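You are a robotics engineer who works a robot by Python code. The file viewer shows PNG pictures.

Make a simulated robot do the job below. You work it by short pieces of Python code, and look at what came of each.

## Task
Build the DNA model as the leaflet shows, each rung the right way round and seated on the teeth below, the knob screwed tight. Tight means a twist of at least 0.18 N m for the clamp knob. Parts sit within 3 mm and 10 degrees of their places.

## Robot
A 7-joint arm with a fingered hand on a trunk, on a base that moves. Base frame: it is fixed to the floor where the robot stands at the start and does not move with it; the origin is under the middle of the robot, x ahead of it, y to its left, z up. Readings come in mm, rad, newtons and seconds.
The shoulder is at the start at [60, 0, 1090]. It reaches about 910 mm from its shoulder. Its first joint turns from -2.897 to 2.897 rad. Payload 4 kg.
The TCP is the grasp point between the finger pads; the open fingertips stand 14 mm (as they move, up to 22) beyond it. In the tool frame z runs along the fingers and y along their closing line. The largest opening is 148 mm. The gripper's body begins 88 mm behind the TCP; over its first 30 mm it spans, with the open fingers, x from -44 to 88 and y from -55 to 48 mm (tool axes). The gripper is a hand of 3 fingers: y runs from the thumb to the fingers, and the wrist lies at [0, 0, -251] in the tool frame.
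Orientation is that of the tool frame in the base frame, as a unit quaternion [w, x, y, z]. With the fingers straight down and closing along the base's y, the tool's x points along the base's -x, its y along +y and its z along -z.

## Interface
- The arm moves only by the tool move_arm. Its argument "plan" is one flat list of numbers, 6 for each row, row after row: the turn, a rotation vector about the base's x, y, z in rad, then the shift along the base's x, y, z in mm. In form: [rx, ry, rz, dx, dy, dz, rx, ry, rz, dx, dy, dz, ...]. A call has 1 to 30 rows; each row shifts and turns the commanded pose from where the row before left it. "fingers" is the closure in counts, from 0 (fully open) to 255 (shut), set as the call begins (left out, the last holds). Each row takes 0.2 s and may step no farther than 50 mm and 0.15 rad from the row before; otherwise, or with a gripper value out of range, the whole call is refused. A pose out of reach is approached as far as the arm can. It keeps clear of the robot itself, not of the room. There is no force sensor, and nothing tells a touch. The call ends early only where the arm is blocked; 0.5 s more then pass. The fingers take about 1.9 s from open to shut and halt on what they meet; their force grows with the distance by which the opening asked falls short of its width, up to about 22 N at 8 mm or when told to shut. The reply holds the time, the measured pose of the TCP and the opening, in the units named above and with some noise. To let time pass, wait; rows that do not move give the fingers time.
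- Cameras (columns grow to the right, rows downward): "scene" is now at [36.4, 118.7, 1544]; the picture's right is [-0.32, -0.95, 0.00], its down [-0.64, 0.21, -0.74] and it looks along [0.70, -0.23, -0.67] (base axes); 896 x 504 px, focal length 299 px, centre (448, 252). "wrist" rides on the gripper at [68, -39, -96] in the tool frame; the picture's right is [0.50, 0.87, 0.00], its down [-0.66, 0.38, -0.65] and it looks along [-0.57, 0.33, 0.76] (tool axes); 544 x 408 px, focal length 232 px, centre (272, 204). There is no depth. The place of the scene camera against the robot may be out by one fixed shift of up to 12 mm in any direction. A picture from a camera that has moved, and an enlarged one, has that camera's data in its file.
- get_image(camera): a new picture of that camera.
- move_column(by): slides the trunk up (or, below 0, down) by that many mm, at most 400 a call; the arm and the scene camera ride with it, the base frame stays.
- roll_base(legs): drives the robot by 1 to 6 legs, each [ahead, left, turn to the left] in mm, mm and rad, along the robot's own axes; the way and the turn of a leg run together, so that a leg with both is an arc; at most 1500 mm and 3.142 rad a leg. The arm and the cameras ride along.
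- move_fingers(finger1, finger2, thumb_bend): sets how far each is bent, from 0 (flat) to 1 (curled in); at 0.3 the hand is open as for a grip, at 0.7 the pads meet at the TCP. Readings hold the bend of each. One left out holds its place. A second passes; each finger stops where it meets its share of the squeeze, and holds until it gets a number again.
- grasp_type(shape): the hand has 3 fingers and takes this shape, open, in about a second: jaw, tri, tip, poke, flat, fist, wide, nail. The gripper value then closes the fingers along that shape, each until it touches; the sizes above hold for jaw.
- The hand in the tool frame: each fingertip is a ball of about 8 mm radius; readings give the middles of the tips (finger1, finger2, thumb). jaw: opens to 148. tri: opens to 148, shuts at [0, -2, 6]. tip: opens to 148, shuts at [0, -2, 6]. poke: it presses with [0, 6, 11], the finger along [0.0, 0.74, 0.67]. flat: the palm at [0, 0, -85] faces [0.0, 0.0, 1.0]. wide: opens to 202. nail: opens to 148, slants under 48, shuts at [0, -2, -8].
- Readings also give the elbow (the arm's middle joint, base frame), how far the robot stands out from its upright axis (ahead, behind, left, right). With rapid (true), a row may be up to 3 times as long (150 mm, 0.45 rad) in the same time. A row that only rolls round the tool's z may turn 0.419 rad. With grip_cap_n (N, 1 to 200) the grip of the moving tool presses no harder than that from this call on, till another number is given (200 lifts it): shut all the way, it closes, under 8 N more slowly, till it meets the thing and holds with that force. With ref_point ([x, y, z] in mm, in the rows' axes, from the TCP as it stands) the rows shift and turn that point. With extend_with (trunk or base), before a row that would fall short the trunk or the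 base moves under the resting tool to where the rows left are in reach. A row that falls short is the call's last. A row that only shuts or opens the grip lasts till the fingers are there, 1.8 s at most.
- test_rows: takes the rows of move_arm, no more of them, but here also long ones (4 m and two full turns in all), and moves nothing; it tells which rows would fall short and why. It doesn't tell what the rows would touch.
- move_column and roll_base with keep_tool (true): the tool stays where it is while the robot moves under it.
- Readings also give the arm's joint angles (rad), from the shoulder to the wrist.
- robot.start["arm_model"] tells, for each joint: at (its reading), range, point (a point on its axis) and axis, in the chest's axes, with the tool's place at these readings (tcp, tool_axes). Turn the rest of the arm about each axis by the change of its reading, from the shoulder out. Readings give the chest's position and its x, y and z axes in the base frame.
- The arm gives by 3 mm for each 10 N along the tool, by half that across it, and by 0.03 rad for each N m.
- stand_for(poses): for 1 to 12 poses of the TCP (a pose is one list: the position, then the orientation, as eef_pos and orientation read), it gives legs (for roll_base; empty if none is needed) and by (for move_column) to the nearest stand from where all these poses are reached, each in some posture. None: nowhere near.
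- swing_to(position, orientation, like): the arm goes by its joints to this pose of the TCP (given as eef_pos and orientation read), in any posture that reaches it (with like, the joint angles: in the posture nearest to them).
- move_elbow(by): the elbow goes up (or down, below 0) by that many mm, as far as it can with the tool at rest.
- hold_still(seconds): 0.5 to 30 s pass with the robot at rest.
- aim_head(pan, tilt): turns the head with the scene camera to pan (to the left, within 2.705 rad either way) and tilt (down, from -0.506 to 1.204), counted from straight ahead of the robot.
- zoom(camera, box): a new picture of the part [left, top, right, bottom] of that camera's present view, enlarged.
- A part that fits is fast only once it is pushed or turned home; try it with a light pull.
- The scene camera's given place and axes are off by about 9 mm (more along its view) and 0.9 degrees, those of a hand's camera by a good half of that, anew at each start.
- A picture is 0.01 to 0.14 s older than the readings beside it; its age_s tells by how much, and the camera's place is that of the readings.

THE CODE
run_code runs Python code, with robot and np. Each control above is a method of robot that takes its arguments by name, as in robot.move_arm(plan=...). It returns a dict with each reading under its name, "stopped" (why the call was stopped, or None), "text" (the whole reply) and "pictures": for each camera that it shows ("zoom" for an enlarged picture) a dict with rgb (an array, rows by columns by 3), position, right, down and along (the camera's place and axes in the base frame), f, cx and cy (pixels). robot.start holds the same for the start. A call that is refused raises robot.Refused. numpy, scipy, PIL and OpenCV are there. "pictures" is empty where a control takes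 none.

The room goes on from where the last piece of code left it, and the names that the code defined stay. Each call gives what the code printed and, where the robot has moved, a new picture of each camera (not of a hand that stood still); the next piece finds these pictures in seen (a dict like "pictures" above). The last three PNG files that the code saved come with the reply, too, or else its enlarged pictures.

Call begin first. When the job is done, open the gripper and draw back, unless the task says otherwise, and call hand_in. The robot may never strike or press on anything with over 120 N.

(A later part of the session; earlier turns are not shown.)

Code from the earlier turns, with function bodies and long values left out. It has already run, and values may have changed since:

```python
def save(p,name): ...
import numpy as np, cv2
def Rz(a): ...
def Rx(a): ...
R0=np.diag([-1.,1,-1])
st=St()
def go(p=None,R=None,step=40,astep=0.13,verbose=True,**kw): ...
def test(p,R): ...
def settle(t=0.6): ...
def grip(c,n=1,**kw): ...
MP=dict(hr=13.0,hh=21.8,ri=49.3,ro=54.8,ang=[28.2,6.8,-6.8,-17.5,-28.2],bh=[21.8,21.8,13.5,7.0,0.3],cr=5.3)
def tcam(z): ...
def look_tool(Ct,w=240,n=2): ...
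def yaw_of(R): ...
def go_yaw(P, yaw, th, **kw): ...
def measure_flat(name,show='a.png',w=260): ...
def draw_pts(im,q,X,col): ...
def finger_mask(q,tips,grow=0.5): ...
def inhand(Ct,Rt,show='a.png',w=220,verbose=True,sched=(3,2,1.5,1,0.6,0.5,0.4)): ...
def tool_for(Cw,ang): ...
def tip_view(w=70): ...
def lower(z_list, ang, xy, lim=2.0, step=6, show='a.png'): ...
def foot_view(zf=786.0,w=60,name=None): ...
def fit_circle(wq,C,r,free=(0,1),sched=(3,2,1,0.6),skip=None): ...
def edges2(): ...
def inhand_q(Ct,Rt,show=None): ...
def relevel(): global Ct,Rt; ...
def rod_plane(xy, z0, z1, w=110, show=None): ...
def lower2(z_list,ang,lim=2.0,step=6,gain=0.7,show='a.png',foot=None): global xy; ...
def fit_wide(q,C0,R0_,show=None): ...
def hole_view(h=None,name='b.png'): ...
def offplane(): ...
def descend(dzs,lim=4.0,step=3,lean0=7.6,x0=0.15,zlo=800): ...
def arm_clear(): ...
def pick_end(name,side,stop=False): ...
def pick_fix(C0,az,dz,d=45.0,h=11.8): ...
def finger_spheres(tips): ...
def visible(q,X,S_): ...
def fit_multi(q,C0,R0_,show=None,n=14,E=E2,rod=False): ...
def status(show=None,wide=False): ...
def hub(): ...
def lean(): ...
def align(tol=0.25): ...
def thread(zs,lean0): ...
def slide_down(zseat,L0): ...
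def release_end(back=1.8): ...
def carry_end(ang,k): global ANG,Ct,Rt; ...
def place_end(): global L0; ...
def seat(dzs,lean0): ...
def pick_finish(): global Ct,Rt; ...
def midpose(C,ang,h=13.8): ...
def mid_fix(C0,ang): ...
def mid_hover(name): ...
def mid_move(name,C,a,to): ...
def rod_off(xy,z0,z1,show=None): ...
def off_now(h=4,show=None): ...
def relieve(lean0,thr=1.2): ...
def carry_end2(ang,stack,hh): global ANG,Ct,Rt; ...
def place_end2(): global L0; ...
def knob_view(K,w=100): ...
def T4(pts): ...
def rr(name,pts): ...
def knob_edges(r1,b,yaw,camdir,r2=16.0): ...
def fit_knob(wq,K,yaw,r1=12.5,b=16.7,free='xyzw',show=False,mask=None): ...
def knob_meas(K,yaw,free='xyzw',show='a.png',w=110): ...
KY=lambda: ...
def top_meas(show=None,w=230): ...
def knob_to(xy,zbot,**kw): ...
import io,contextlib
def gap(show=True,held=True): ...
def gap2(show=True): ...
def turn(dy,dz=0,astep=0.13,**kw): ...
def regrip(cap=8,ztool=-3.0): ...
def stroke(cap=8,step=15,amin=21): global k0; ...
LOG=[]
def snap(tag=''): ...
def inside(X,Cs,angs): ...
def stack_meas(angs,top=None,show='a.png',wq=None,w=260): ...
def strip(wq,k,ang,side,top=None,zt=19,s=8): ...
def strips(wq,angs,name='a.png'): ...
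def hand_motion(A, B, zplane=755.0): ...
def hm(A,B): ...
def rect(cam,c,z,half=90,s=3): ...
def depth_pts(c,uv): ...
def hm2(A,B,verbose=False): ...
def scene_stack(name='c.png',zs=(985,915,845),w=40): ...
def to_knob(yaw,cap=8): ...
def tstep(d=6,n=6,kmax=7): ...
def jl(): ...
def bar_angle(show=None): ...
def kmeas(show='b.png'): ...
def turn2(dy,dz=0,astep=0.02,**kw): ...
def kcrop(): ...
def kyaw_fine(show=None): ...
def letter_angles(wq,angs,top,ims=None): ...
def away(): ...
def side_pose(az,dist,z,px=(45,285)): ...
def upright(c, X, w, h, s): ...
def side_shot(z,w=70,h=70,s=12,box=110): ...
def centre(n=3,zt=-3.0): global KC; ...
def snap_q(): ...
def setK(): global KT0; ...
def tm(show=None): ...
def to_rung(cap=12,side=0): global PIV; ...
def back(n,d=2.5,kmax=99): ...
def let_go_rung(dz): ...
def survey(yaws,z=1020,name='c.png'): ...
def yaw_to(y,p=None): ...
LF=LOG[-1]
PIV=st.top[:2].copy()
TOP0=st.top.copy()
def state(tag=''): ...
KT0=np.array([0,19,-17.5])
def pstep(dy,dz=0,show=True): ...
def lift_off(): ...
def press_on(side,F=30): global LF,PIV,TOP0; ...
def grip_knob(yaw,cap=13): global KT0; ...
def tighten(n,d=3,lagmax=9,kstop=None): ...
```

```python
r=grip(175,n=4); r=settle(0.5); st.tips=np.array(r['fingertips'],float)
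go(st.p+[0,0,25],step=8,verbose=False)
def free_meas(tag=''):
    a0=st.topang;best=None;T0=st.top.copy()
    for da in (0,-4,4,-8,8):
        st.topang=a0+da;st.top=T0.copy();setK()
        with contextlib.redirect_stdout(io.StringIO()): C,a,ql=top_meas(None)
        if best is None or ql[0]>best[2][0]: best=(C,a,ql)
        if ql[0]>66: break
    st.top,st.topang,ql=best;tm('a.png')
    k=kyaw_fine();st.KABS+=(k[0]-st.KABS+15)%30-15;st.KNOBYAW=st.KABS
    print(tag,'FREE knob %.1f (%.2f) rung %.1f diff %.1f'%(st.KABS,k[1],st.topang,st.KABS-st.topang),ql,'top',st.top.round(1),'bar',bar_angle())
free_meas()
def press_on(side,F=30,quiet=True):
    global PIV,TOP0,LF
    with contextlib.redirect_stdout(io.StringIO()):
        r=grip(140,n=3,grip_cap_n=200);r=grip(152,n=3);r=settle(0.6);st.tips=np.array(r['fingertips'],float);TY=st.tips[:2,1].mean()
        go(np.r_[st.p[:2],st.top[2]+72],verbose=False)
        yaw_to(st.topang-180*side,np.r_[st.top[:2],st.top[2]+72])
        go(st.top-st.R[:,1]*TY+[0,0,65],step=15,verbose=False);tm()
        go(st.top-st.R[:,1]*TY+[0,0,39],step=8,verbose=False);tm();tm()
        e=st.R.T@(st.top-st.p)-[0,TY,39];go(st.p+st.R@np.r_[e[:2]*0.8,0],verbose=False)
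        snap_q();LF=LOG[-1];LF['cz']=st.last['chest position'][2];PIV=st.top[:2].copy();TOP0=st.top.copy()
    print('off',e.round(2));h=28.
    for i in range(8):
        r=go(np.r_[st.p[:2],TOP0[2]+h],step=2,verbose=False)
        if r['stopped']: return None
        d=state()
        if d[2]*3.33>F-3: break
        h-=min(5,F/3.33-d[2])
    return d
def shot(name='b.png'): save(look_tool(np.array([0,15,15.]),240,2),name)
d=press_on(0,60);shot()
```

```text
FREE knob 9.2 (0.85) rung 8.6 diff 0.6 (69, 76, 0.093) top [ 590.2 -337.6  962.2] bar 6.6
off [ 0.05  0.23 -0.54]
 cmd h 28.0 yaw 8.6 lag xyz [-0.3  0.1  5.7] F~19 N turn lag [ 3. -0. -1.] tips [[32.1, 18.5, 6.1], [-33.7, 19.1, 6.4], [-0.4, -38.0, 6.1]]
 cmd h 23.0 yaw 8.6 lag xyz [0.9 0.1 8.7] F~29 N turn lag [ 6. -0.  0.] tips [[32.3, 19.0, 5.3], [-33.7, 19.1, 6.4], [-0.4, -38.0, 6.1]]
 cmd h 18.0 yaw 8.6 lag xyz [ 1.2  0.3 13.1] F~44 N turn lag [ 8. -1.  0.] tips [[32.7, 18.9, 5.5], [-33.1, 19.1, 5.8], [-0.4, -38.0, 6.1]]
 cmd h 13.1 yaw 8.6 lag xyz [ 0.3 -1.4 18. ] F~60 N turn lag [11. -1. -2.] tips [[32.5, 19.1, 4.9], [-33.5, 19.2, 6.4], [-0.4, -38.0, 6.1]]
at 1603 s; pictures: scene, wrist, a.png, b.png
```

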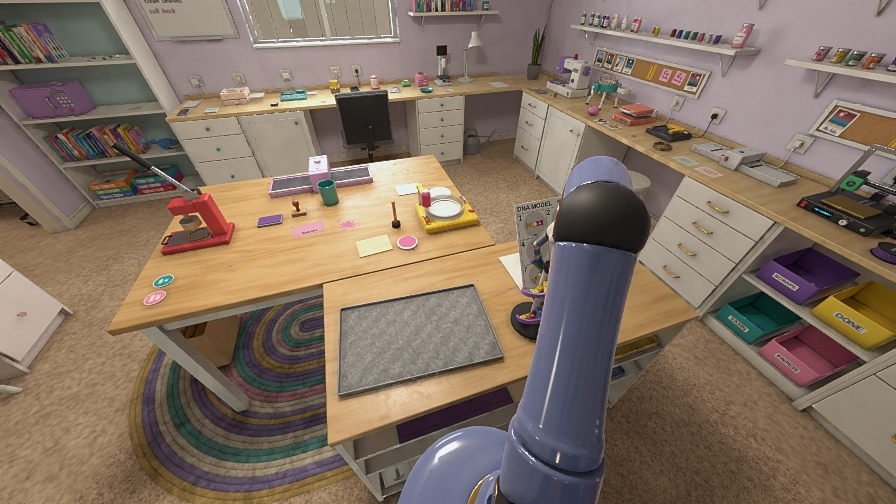

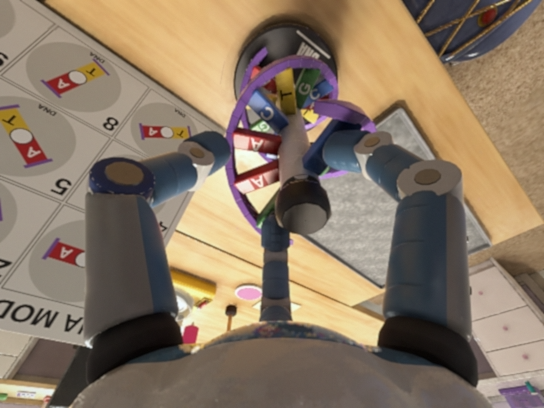

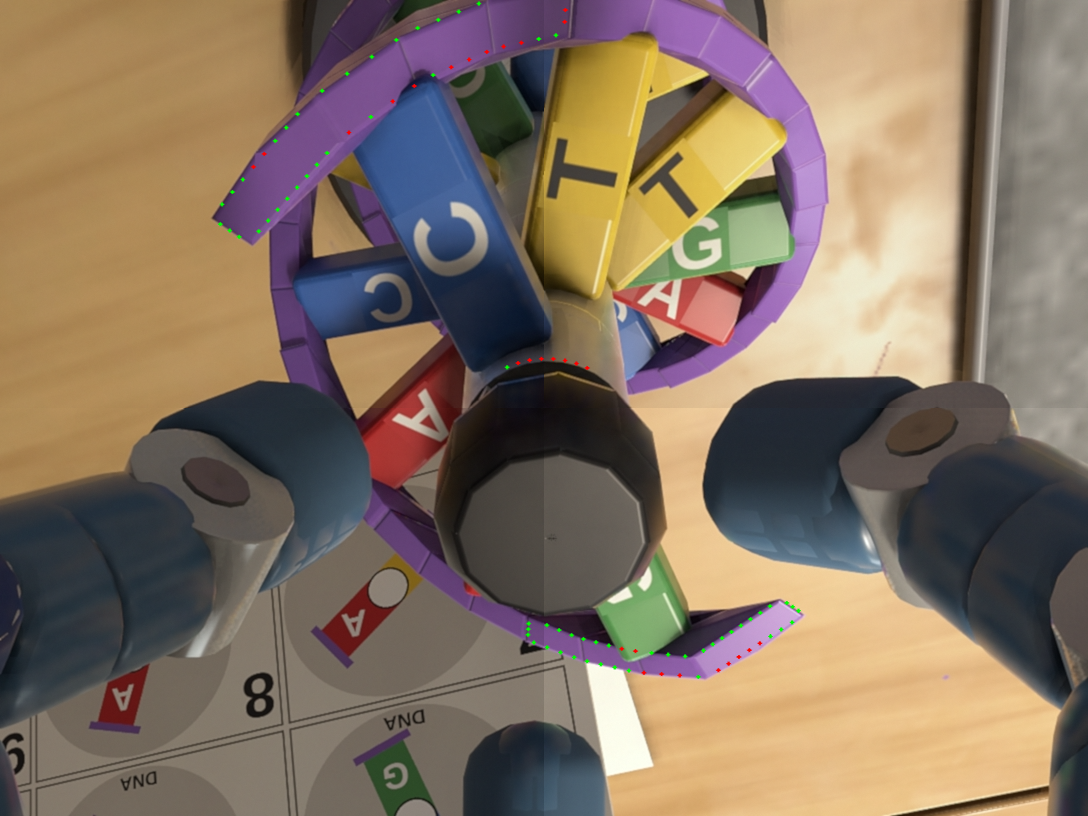

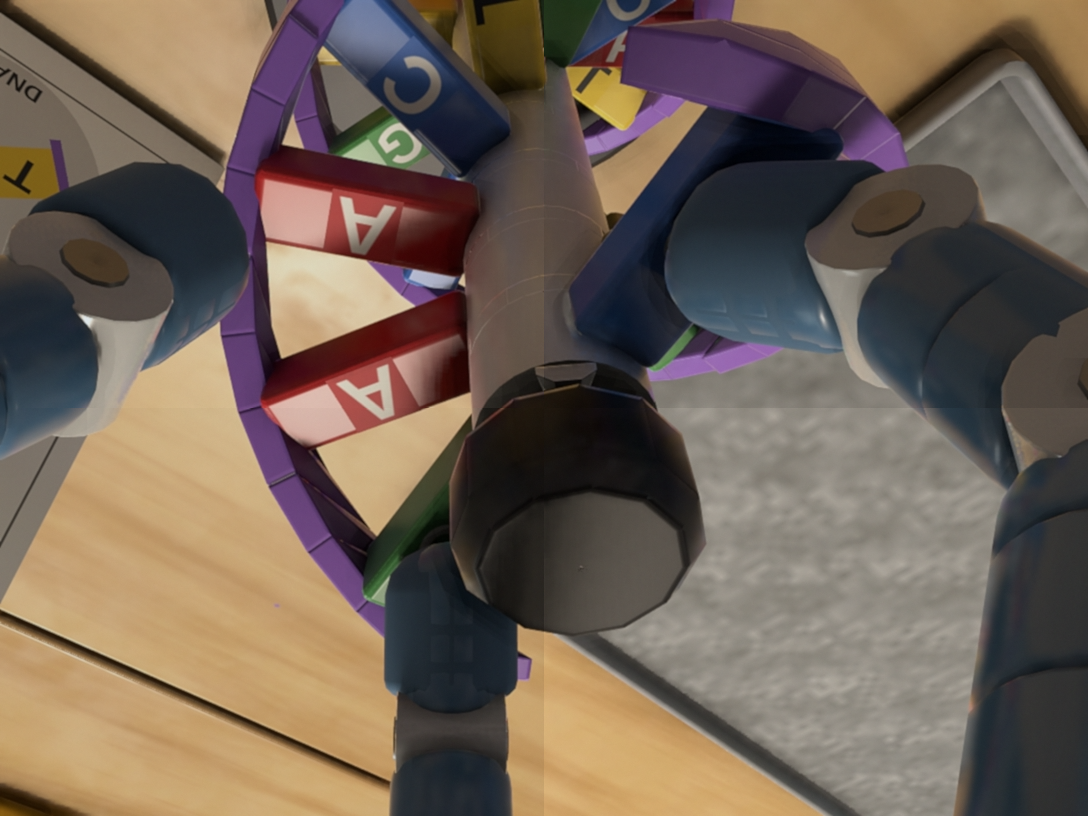

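```python
SH=[]
def pturn(dy,dz=0):
    r=turn2(dy,dz)
    if r['stopped']: return None
    d=state();st.top=np.r_[PIV,TOP0[2]]-d;setK()
    k=kyaw_fine();st.KABS+=(k[0]-st.KABS+15)%30-15;st.KNOBYAW=st.KABS
    print('    knob %.1f (%.2f)'%(st.KABS,k[1]),'hand-knob %.1f'%((st.yaw+90)%180-90-st.KABS))
    SH.append(look_tool(np.array([0,15,15.]),200,2)['rgb'][60:760,300:930]);save({'rgb':np.hstack(SH[-3:])},'b.png')
    return d
pturn(0)
for i in range(3):
    if pturn(4) is None: break
```

```text
cmd h 13.1 yaw 8.6 lag xyz [ 1.1 -0.8 18.3] F~61 N turn lag [10.  3. -1.] tips [[32.3, 19.1, 6.3], [-33.5, 19.2, 6.4], [-0.4, -38.0, 6.1]]
    knob 8.9 (0.81) hand-knob -0.3
 cmd h 13.1 yaw 12.6 lag xyz [ 0.7 -1.1 18.6] F~62 N turn lag [ 10.   1. -10.] tips [[32.6, 19.7, 5.9], [-33.0, 18.5, 5.4], [-0.4, -38.0, 6.1]]
    knob 12.4 (0.84) hand-knob 0.2
 cmd h 13.1 yaw 16.6 lag xyz [ 1.4 -0.6 18.1] F~60 N turn lag [ 9.  2. -8.] tips [[32.7, 19.4, 6.0], [-31.6, 18.8, 5.6], [-0.4, -38.0, 6.1]]
    knob 4.6 (0.59) hand-knob 12.0
 cmd h 13.1 yaw 20.6 lag xyz [ 0.8 -0.4 18. ] F~60 N turn lag [ 8.  3. -8.] tips [[33.5, 18.8, 5.7], [-32.8, 19.1, 5.4], [-0.4, -38.0, 6.1]]
    knob -9.9 (0.88) hand-knob 30.5
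at 1615 s; pictures: scene, wrist, b.png
```

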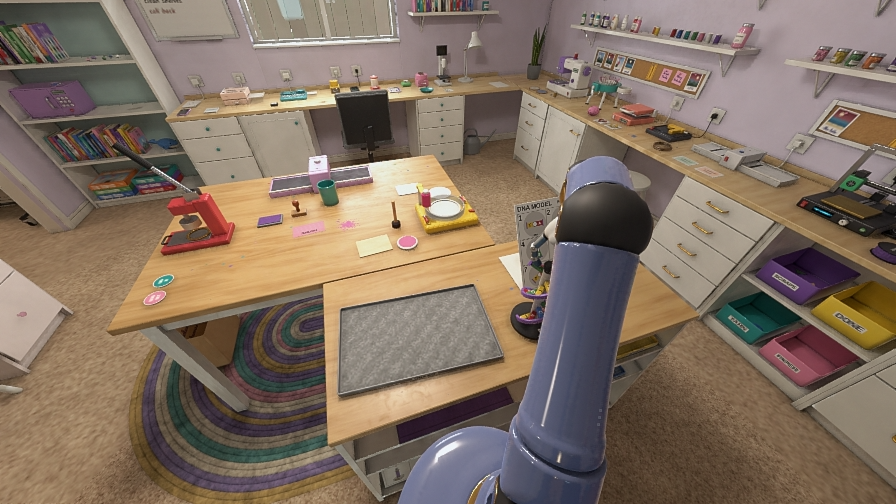

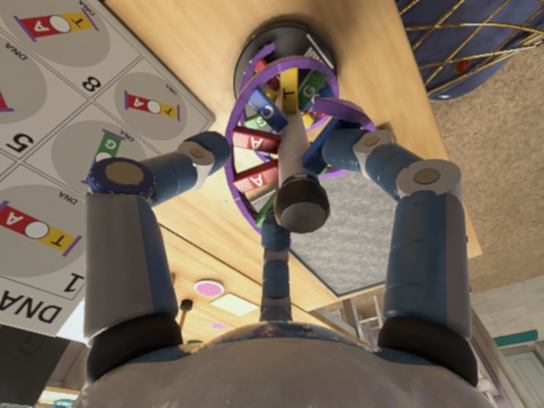

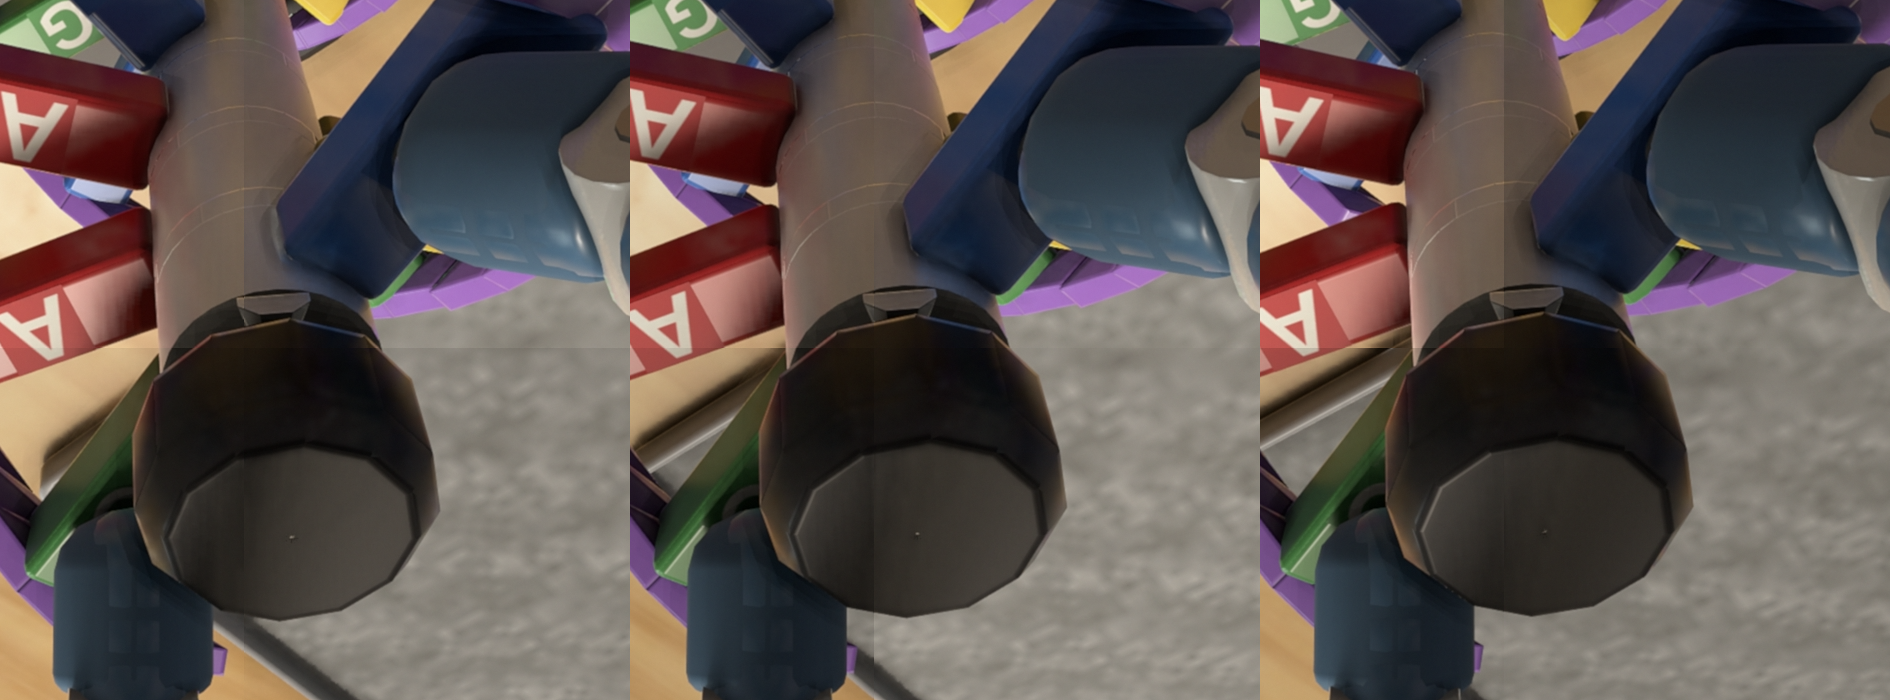

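```python
st.KABS=st.KNOBYAW=20.1
def pturn(dy,dz=0):
    r=turn2(dy,dz)
    if r['stopped']: return None
    d=state();st.top=np.r_[PIV,TOP0[2]]-d;setK();st.KNOBYAW=st.KABS+dy*0.7
    k=kyaw_fine()
    if k[1]<0.72: k=kyaw_fine()
    st.KABS+=(k[0]-st.KNOBYAW+15)%30-15+dy*0.7;st.KNOBYAW=st.KABS
    print('    knob %.1f (%.2f)'%(st.KABS,k[1]),'hand-knob %.1f'%((st.yaw+90)%180-90-st.KABS),'j7',LOG[-1]['j'][6].round(2))
    SH.append(look_tool(np.array([0,15,15.]),200,2)['rgb'][60:760,300:930]);save({'rgb':np.hstack(SH[-3:])},'b.png')
    return d
for i in range(3):
    if pturn(4) is None or LOG[-1]['j'][6]<-2.8: break
```

```text
cmd h 13.1 yaw 24.6 lag xyz [ 0.8 -1.  18.1] F~60 N turn lag [ 6.  4. -9.] tips [[32.9, 19.2, 6.1], [-32.8, 19.4, 6.6], [-0.4, -38.0, 6.1]]
    knob 22.7 (0.87) hand-knob 1.9 j7 -2.68
 cmd h 13.1 yaw 28.6 lag xyz [ 1.  -0.3 18.6] F~62 N turn lag [ 8.  6. -9.] tips [[33.0, 19.1, 6.3], [-33.6, 20.1, 6.1], [-0.4, -38.0, 6.1]]
    knob 24.9 (0.84) hand-knob 3.7 j7 -2.74
 cmd h 13.1 yaw 32.6 lag xyz [ 0.6 -0.1 18.3] F~61 N turn lag [11.  3. -9.] tips [[34.2, 19.7, 5.8], [-33.6, 19.5, 6.0], [-0.4, -38.0, 6.1]]
    knob 18.0 (0.49) hand-knob 14.6 j7 -2.8
at 1625 s; pictures: scene, wrist, b.png
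```

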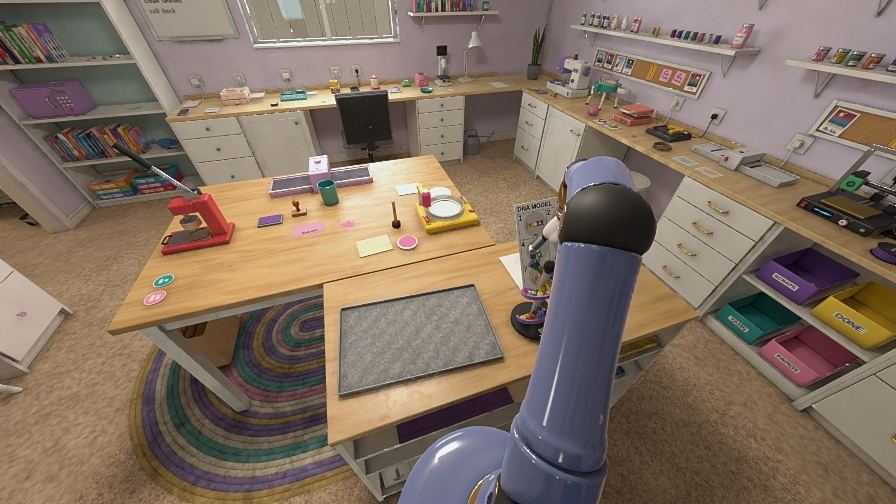

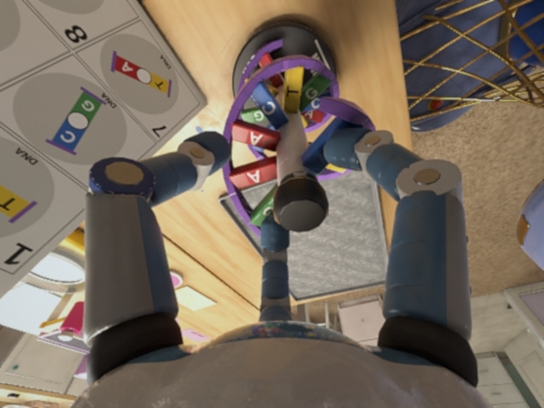

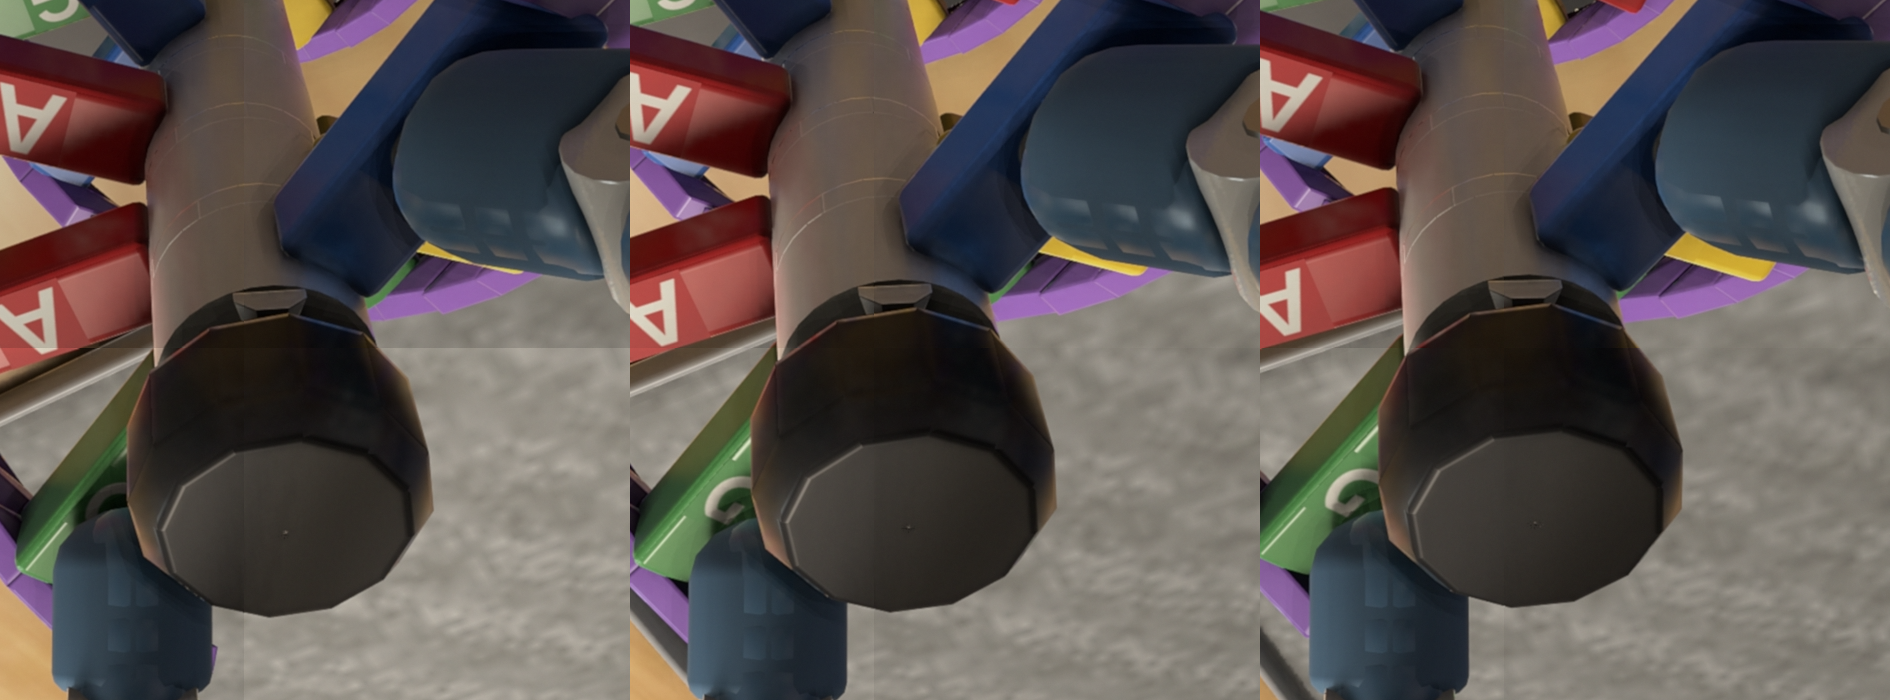

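```python
go(np.r_[st.p[:2],TOP0[2]+40],step=4,verbose=False)
go(np.r_[PIV,TOP0[2]+72],step=15,verbose=False)
st.top=np.r_[PIV,TOP0[2]];st.topang=27.;st.KABS=st.KNOBYAW=26.5
free_meas()
y=(st.KABS-15+15)%30-15-15
y=y-((y-(st.KABS-15))%30);print(y)
grip_knob(y if y>-25 else y+30)
tighten(8,d=3.5,lagmax=9)
```

```text
FREE knob 25.4 (0.87) rung 26.0 diff -0.6 (60, 68, 0.058) top [ 590.7 -339.   962.1] bar None
-19.6
(array([ 590.08, -338.89,  961.82]), np.float64(25.53), (78, 92, 0.115))
cmd z 1006.4 yaw -19.6 gap_c 48.02 side [ 0.02 -0.07] rung [ 591.29 -338.26  961.67] ang 25.74 knob in tool [-0.36  0.63 -3.33] kyaw 14.6 (49, 57) (53, 56, 0.061)
(24.9, np.float64(0.87), 24.9)
lag 3.2506310569946293
yaw -23.1 knob 22.8 (0.87) rung 23.9 diff -1.1 bar 6.17 lag 5.7 (43, 47, 0.084)
yaw -26.6 knob 19.2 (0.85) rung 20.4 diff -1.2 bar 6.38 lag 1.1 (50, 54, 0.101)
yaw -30.1 knob 15.1 (0.86) rung 16.1 diff -1.0 bar 6.18 lag 4.3 (51, 54, 0.075)
yaw -33.6 knob 12.3 (0.86) rung 13.5 diff -1.2 bar 6.02 lag 7.3 (46, 50, 0.08)
yaw -37.1 knob 9.9 (0.85) rung 11.0 diff -1.1 bar 6.25 lag 4.0 (44, 50, 0.075)
yaw -40.6 knob 8.6 (0.84) rung 9.7 diff -1.1 bar 6.0 lag 4.1 (47, 54, 0.119)
yaw -44.1 knob 8.3 (0.83) rung 9.4 diff -1.1 bar 5.61 lag 13.3 (44, 47, 0.074)
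at 1664 s; pictures: scene, wrist, a.png, b.png
```

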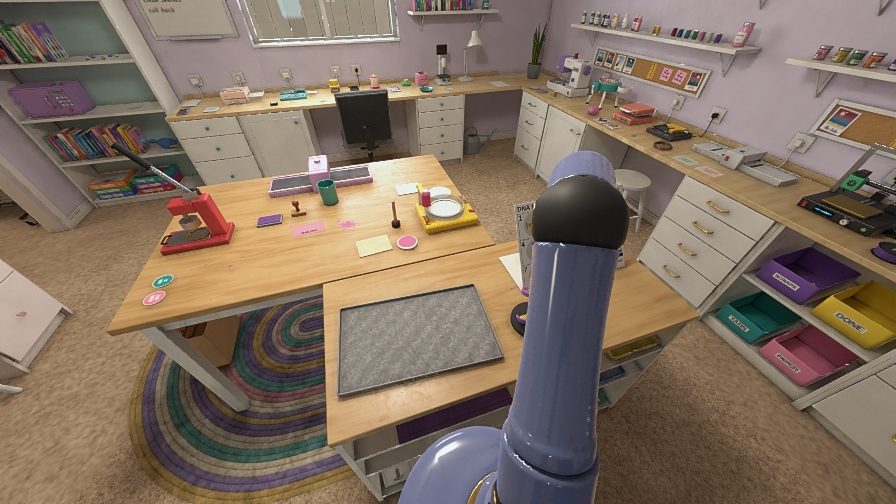

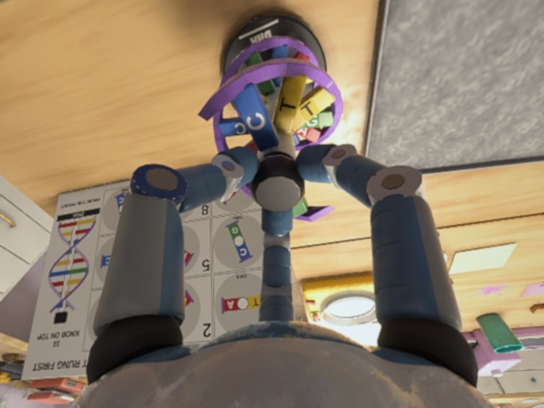

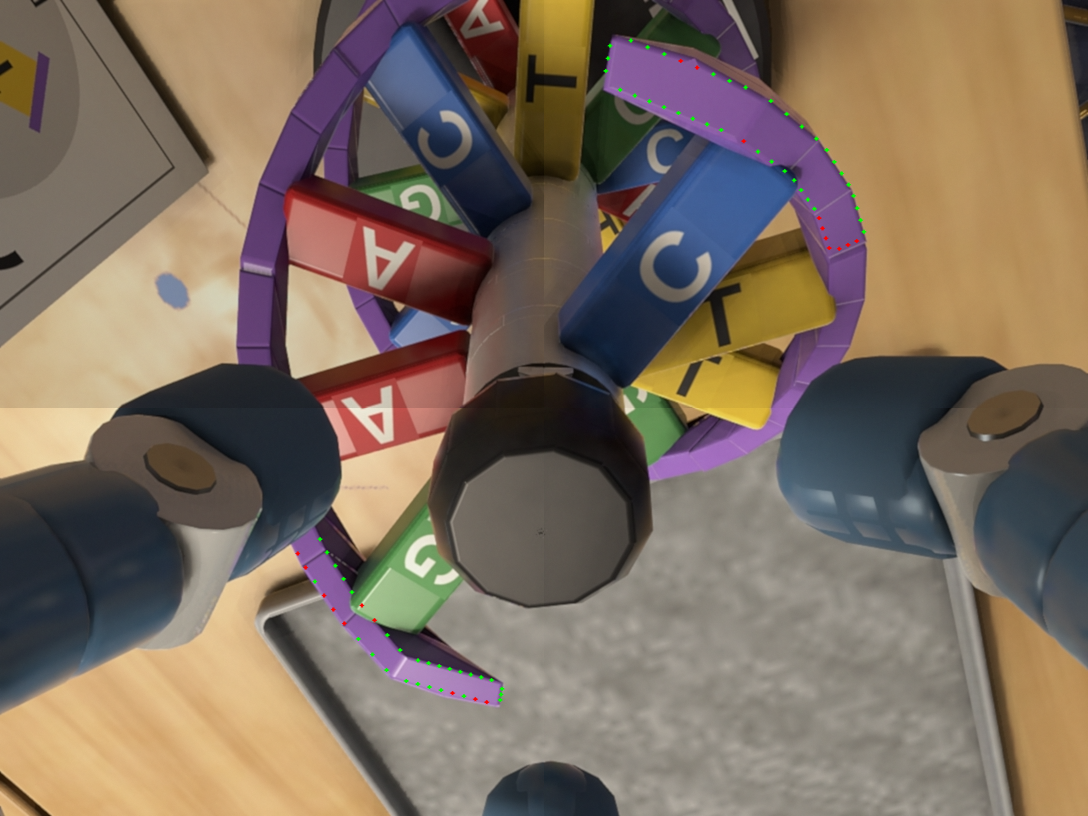

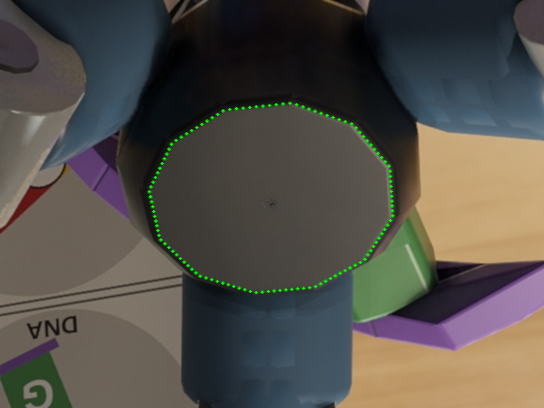

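```python
r=grip(175,n=4); r=settle(0.5); st.tips=np.array(r['fingertips'],float)
go(st.p+[0,0,25],step=8,verbose=False);free_meas()
go(st.p+[0,0,45],step=15,verbose=False)
PC=np.array([0,12.3,6.0])
def lean_pose(arm_az,alpha,tau,zp):
    yaw=(arm_az-alpha-270+270)%360-270;R=Rz(yaw)@Rx(tau)@R0
    return st.top+[0,0,zp]-R@PC,R,yaw
def tips_at(r1,rt): return np.array([[0.866*r1,0.5*r1,6],[-0.866*r1,0.5*r1,6],[0,-rt,6]])
# point cloud of the two top rungs and the knob, in the top rung's frame
def cloud():
    P={};A=np.array(MP['ang'][::-1]);B=np.array(MP['bh'][::-1])
    arm=np.array([[x,y,z] for x in np.r_[-50:-12:1,13:51:1] for y in (-6.25,-3,0,3,6.25) for z in (5.5,8,11,14,16.8,17.3) if abs(y)>6 and z<17 or abs(y)<6 and z>17])
    bb=np.array([[r*np.cos(np.radians(a+s)),r*np.sin(np.radians(a+s)),np.interp(a,A,B)] for s in (0,180) for a in np.arange(-28,28.1,1) for r in (49.5,52,55)])
    hub=np.array([[13*np.cos(a),13*np.sin(a),z] for a in np.radians(np.arange(0,360,5)) for z in range(0,27,2)])
    kn=np.array([[15.7*np.cos(a),15.7*np.sin(a),z] for a in np.radians(np.arange(0,360,5)) for z in range(31,45,1)])
    return dict(arm9=arm,bb9=bb,hub=hub,knob=kn,arm8=arm@Rz(-36).T-[0,0,22],bb8=bb@Rz(-36).T-[0,0,22])
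CL=cloud()
def clear(p,R,tips,ang):
    S_=finger_spheres(tips);n=len(S_)//3;out=[]
    for f,nm in enumerate(('f1','f2','th')):
        s=S_[f*n:(f+1)*n];X=(p+s[:,:3]@R.T-st.top)@Rz(ang)
        out.append(nm+' '+' '.join('%s %.1f'%(k,(np.linalg.norm(X[:,None]-v[None],axis=2)-s[:,3:4]).min()) for k,v in CL.items() if (np.linalg.norm(X[:,None]-v[None],axis=2)-s[:,3:4]).min()<6))
    X=(p+R@tips[2]-st.top)@Rz(ang)
    return ' | '.join(out)+'  thumb r %.1f z %.1f'%(np.hypot(*X[:2]),X[2])
for tau,al in ((33,25),(36,26)):
    p,R,y=lean_pose(st.topang+180,al,tau,35);print(tau,al,y,p.round(1))
    for r1,rt in ((31,31),(26,26),(24,22),(24,18),(24,14)): print('  ',r1,rt,clear(p,R,tips_at(r1,rt),st.topang))
print(test(p,R))
p,R,y=lean_pose(st.topang,25,35,35);print(y,test(p,R))
```

```text
FREE knob 8.8 (0.85) rung 9.8 diff -1.0 (73, 83, 0.094) top [ 590.  -338.8  962.9] bar None
33 25 -105.16881082929353 [ 576.9 -335.2  996.2]
   31 31 f1 knob 3.8 | f2 knob 3.8 | th arm9 1.6 bb9 1.3 bb8 5.5  thumb r 36.3 z 11.4
   26 26 f1 hub 5.9 knob -0.6 | f2 hub 5.9 knob -0.6 | th arm9 -0.2 bb9 4.9  thumb r 32.1 z 14.1
   24 22 f1 hub 4.3 knob -2.4 | f2 hub 4.3 knob -2.4 | th arm9 -1.6  thumb r 28.8 z 16.3
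   24 18 f1 hub 4.3 knob -2.4 | f2 hub 4.3 knob -2.4 | th arm9 -2.7 hub 4.9  thumb r 25.4 z 18.5
   24 14 f1 hub 4.3 knob -2.4 | f2 hub 4.3 knob -2.4 | th arm9 -2.6 hub 1.6 knob 4.6  thumb r 22.1 z 20.7
36 26 -106.16881082929353 [ 577.1 -335.   995.5]
   31 31 f1 knob 3.8 | f2 knob 3.8 | th arm9 1.7 bb9 0.4 bb8 3.9  thumb r 35.0 z 9.5
   26 26 f1 hub 5.9 knob -0.6 | f2 hub 5.9 knob -0.7 | th arm9 -0.0 bb9 4.1  thumb r 31.0 z 12.5
   24 22 f1 hub 4.3 knob -2.4 | f2 hub 4.3 knob -2.4 | th arm9 -1.5  thumb r 27.7 z 14.8
   24 18 f1 hub 4.3 knob -2.4 | f2 hub 4.3 knob -2.4 | th arm9 -3.0 hub 4.0  thumb r 24.5 z 17.2
   24 14 f1 hub 4.3 knob -2.4 | f2 hub 4.3 knob -2.4 | th arm9 -3.4 hub 0.8 knob 5.2  thumb r 21.3 z 19.5
every row is in reach
fingertips at the last pose, as now bent (base frame): [[606.0, -314.0, 999.0], [592.0, -366.0, 1000.0], [563.0, -330.0, 972.0]]
74.83118917070647 would fall short: row 4, 5 (row 4: joint 6 at its end (1 is at the shoulder); short by 8.0 mm and 0.192 rad; no clear posture reaches the last pose from here; it does with the base 100.0 mm ahead and 0.0 to the left; it does with the tool turned by [-0.14, -0.506, 0.0] rad about the base axes; with extend_with the robot looks for a place from which the rows are in reach)
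fingertips at the last pose, as now bent (base frame): [[587.0, -365.0, 999.0], [600.0, -312.0, 1000.0], [630.0, -348.0, 973.0]]
at 1669 s; pictures: scene, wrist, a.png
```

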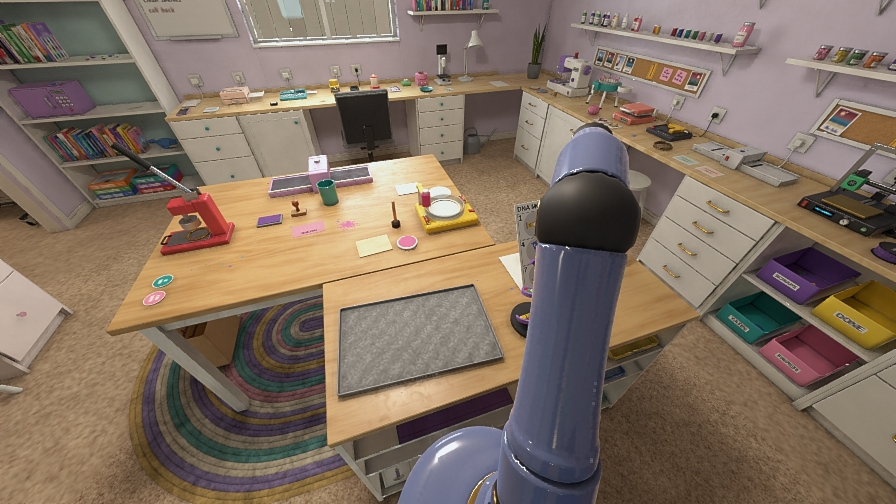

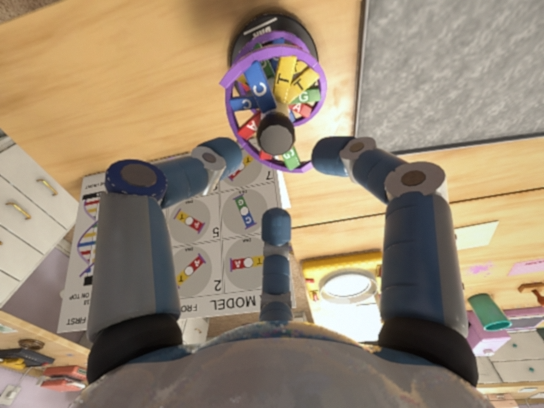

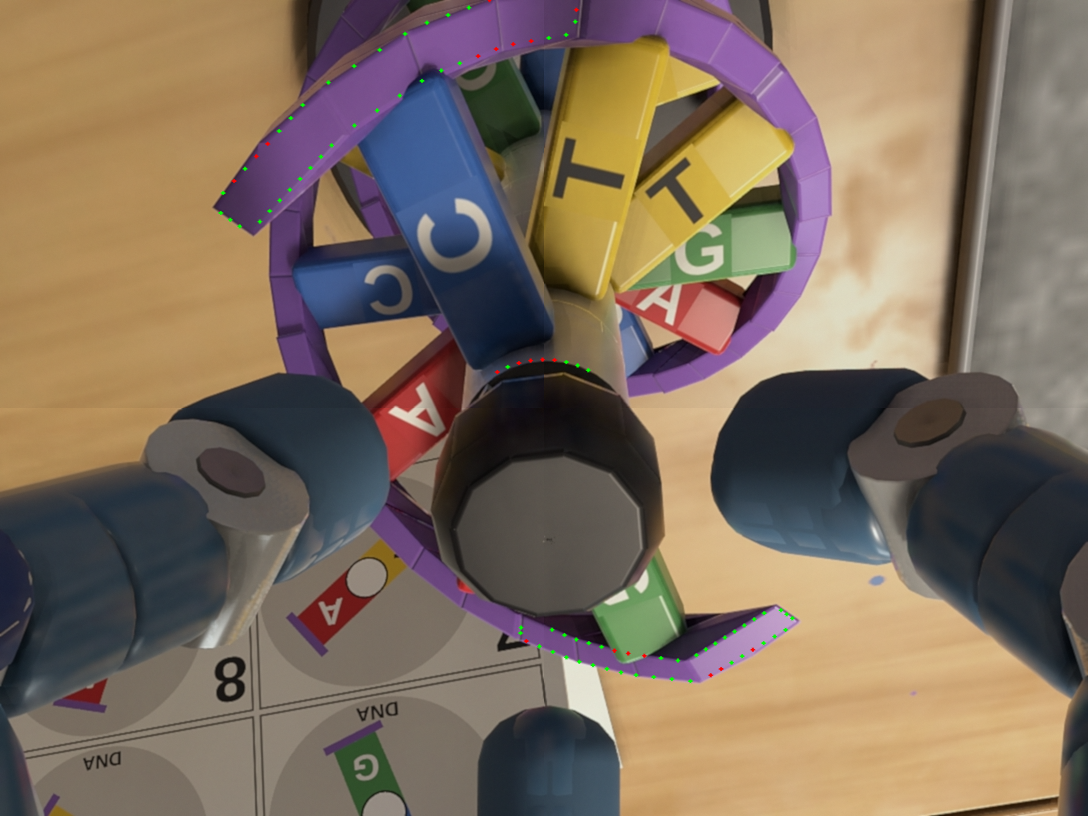

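```python
r=grip(181,n=3,grip_cap_n=200);r=settle(0.5);st.tips=np.array(r['fingertips'],float);print(st.tips)
TAU,AL,ZP=34,25.5,35
p,R,y=lean_pose(st.topang+180,AL,TAU,ZP)
go([st.p[0],st.p[1],1085],verbose=False);yaw_to(y)
r=go(p+[0,0,75],R,step=10,astep=0.08);settle(0.5)
print(tm(),tm())
p,R,y=lean_pose(st.topang+180,AL,TAU,ZP);st.yaw=y
r=go(p+[0,0,30],R,step=10);settle(0.5);print(tm(),tm('a.png'))
```

```text
[[ 25.2  14.    5.8]
 [-24.8  15.5   5.8]
 [  0.4 -30.5   6.2]]
err [ 5.405 -0.686 -1.347] ang [-0.185 -0.18   0.064] j [0.389, 0.154, -0.433, 1.99, 0.67, 0.579, -1.018] open 41.0 chest z 1089.7
(array([ 592.37, -338.35,  963.29]), np.float64(9.9), (71, 87, 0.088)) (array([ 592.35, -338.33,  963.31]), np.float64(9.93), (71, 85, 0.1))
err [ 6.006  0.088 -1.61 ] ang [-0.225 -0.073 -0.123] j [0.445, 0.225, -0.374, 2.053, 0.845, 0.487, -1.199] open 41.0 chest z 1089.7
(array([ 591.9 , -338.02,  964.87]), np.float64(10.33), (61, 70, 0.081)) (array([ 592.94, -339.42,  963.22]), np.float64(9.56), (61, 68, 0.076))
at 1677 s; pictures: scene, wrist, a.png
```

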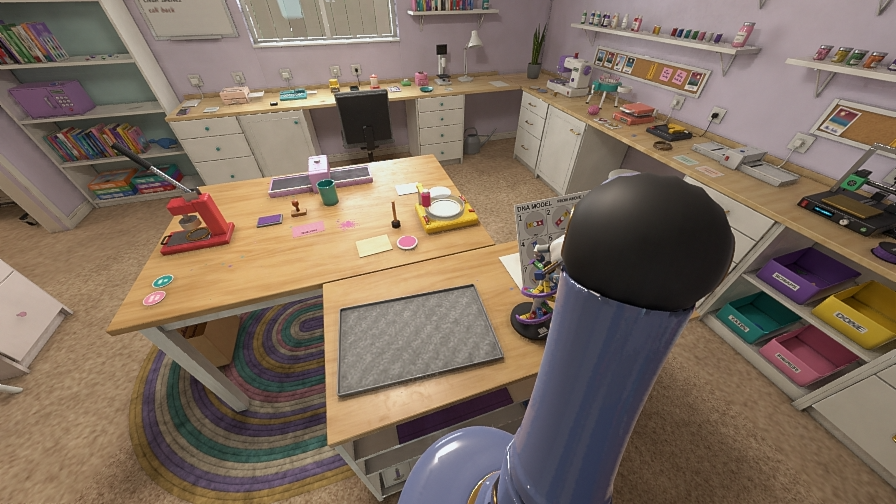

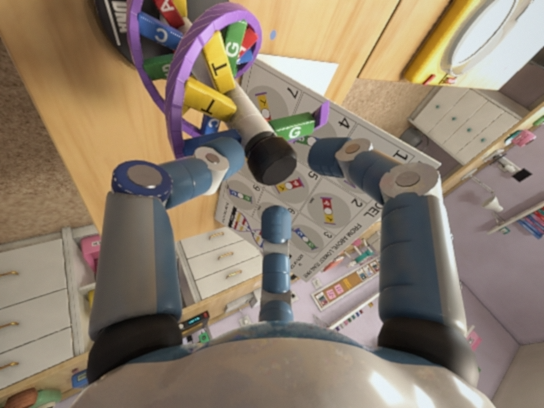

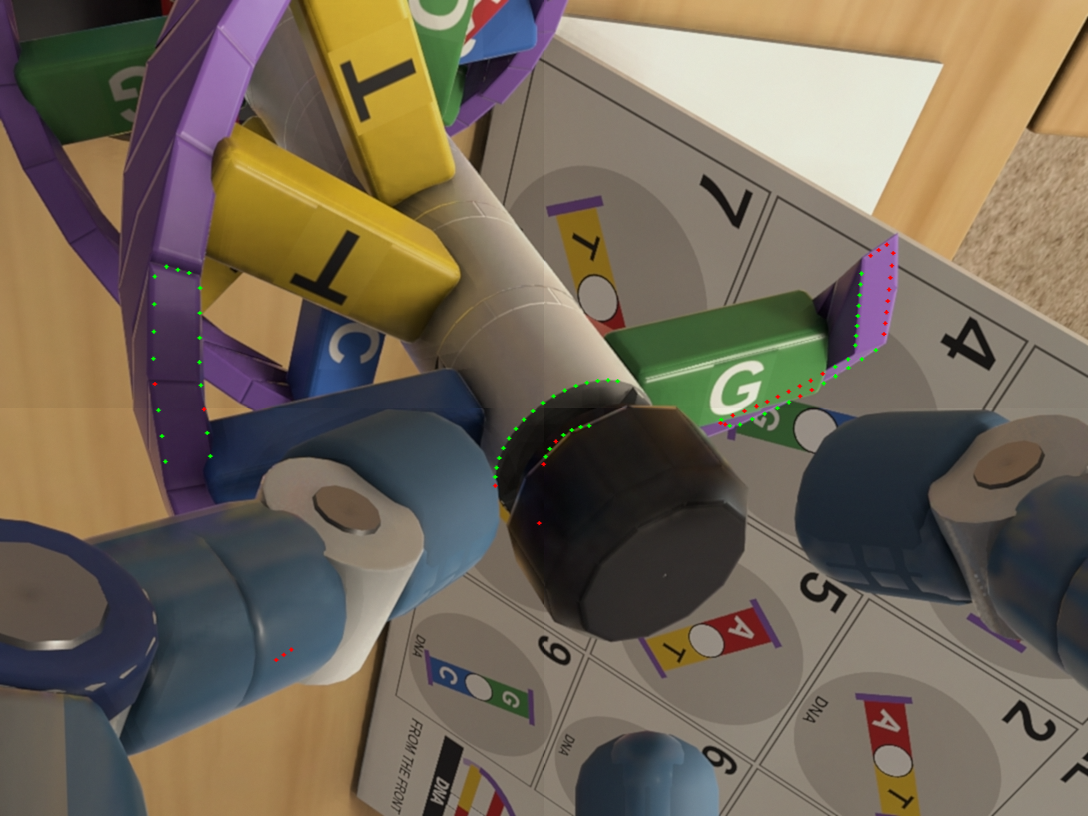

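```python
r=settle(0.5); print(r['fingertips'], r['opening'], r['eef_pos'])
st.tips=np.array(r['fingertips'],float)
print(tm('a.png'))
p,R,y=lean_pose(st.topang+180,AL,TAU,ZP);print(p,y,st.p-p)
for dz in (30,20,15,10,5,0): print(dz,clear(p+[0,0,dz],R,st.tips,st.topang))
save(robot.get_image(camera='wrist')['pictures']['wrist'],'b.png')
```

```text
[[25.2, 14.0, 5.8], [-24.8, 15.5, 5.8], [0.4, -30.5, 6.2]] 41.0 [585.3, -334.4, 1024.7]
(array([ 591.98, -338.13,  964.74]), np.float64(10.34), (62, 68, 0.085))
[ 578.897 -334.581  997.839] -105.16452131410509 [ 0.397 -0.107 28.571]
30 f1  | f2  | th   thumb r 35.4 z 40.9
20 f1  | f2  | th   thumb r 35.4 z 30.9
15 f1 knob 4.4 | f2 knob 4.7 | th arm9 5.5  thumb r 35.4 z 25.9
10 f1 knob 2.3 | f2 knob 2.2 | th arm9 2.7  thumb r 35.4 z 20.9
5 f1 knob 2.0 | f2 knob 1.7 | th arm9 1.9 bb9 5.2  thumb r 35.4 z 15.9
0 f1 knob 2.0 | f2 knob 1.7 | th arm9 1.8 bb9 1.6 bb8 5.2  thumb r 35.4 z 10.9
at 1677 s; pictures: scene, wrist, a.png, b.png
```

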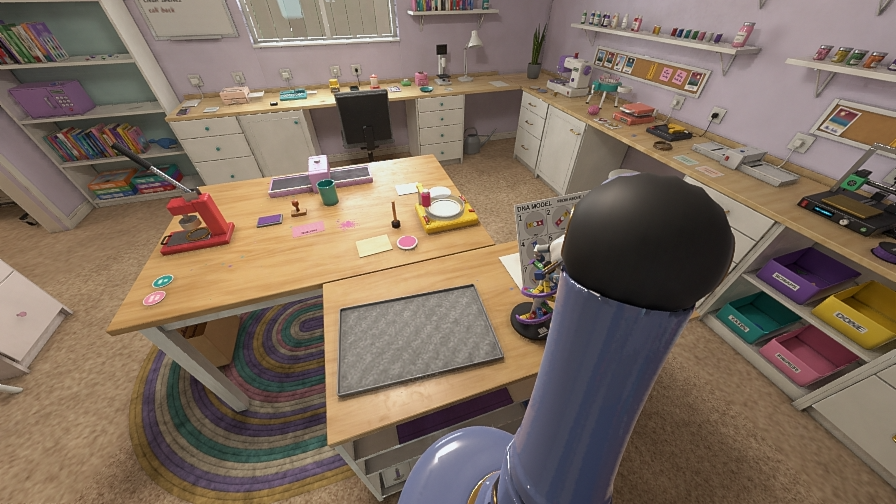

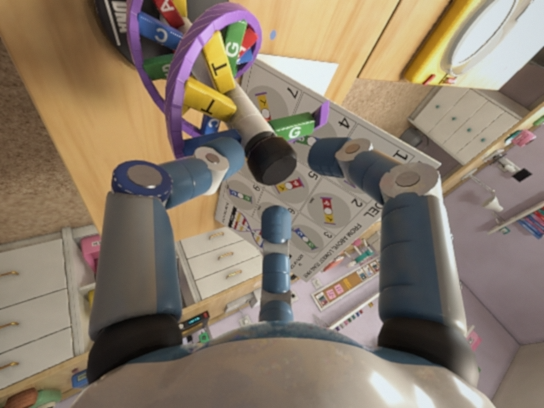

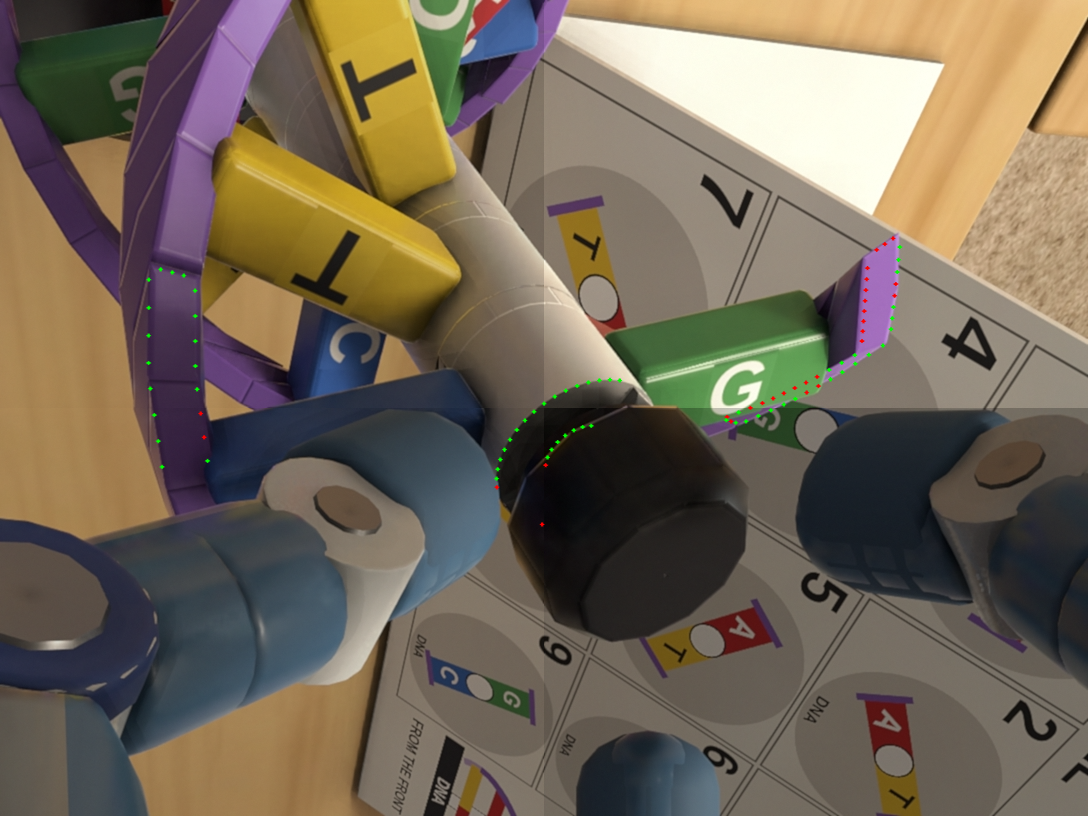

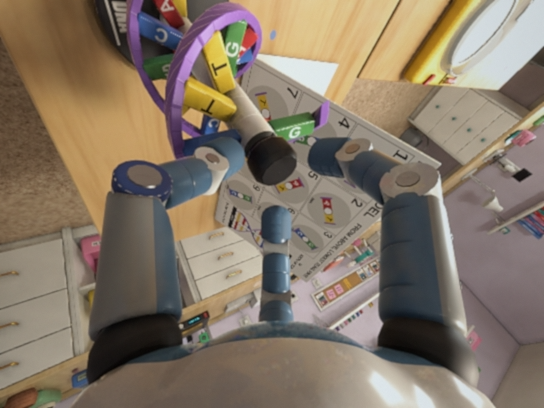

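```python
p,R,y=lean_pose(st.topang+180,AL,TAU,ZP);st.yaw=y
go(p+[0,0,22],R,step=6);print(tm())
p,R,y=lean_pose(st.topang+180,AL,TAU,ZP);st.yaw=y
go(p+[0,0,14],R,step=5);print(tm('a.png'))
print(clear(st.p,st.R,st.tips,st.topang))
```

```text
err [ 6.203 -1.319 -2.039] ang [-0.278  0.012 -0.052] j [0.466, 0.239, -0.358, 2.058, 0.883, 0.482, -1.248] open 41.0 chest z 1089.7
(array([ 591.62, -337.4 ,  965.09]), np.float64(10.14), (56, 63, 0.057))
err [ 5.346 -0.986 -1.29 ] ang [-0.231  0.006 -0.008] j [0.476, 0.248, -0.344, 2.07, 0.916, 0.464, -1.283] open 41.0 chest z 1089.7
(array([ 592.03, -337.48,  964.3 ]), np.float64(10.62), (55, 58, 0.037))
f1 knob 4.3 | f2 knob 4.6 | th arm9 5.7  thumb r 35.8 z 25.7
at 1679 s; pictures: scene, wrist, a.png
```

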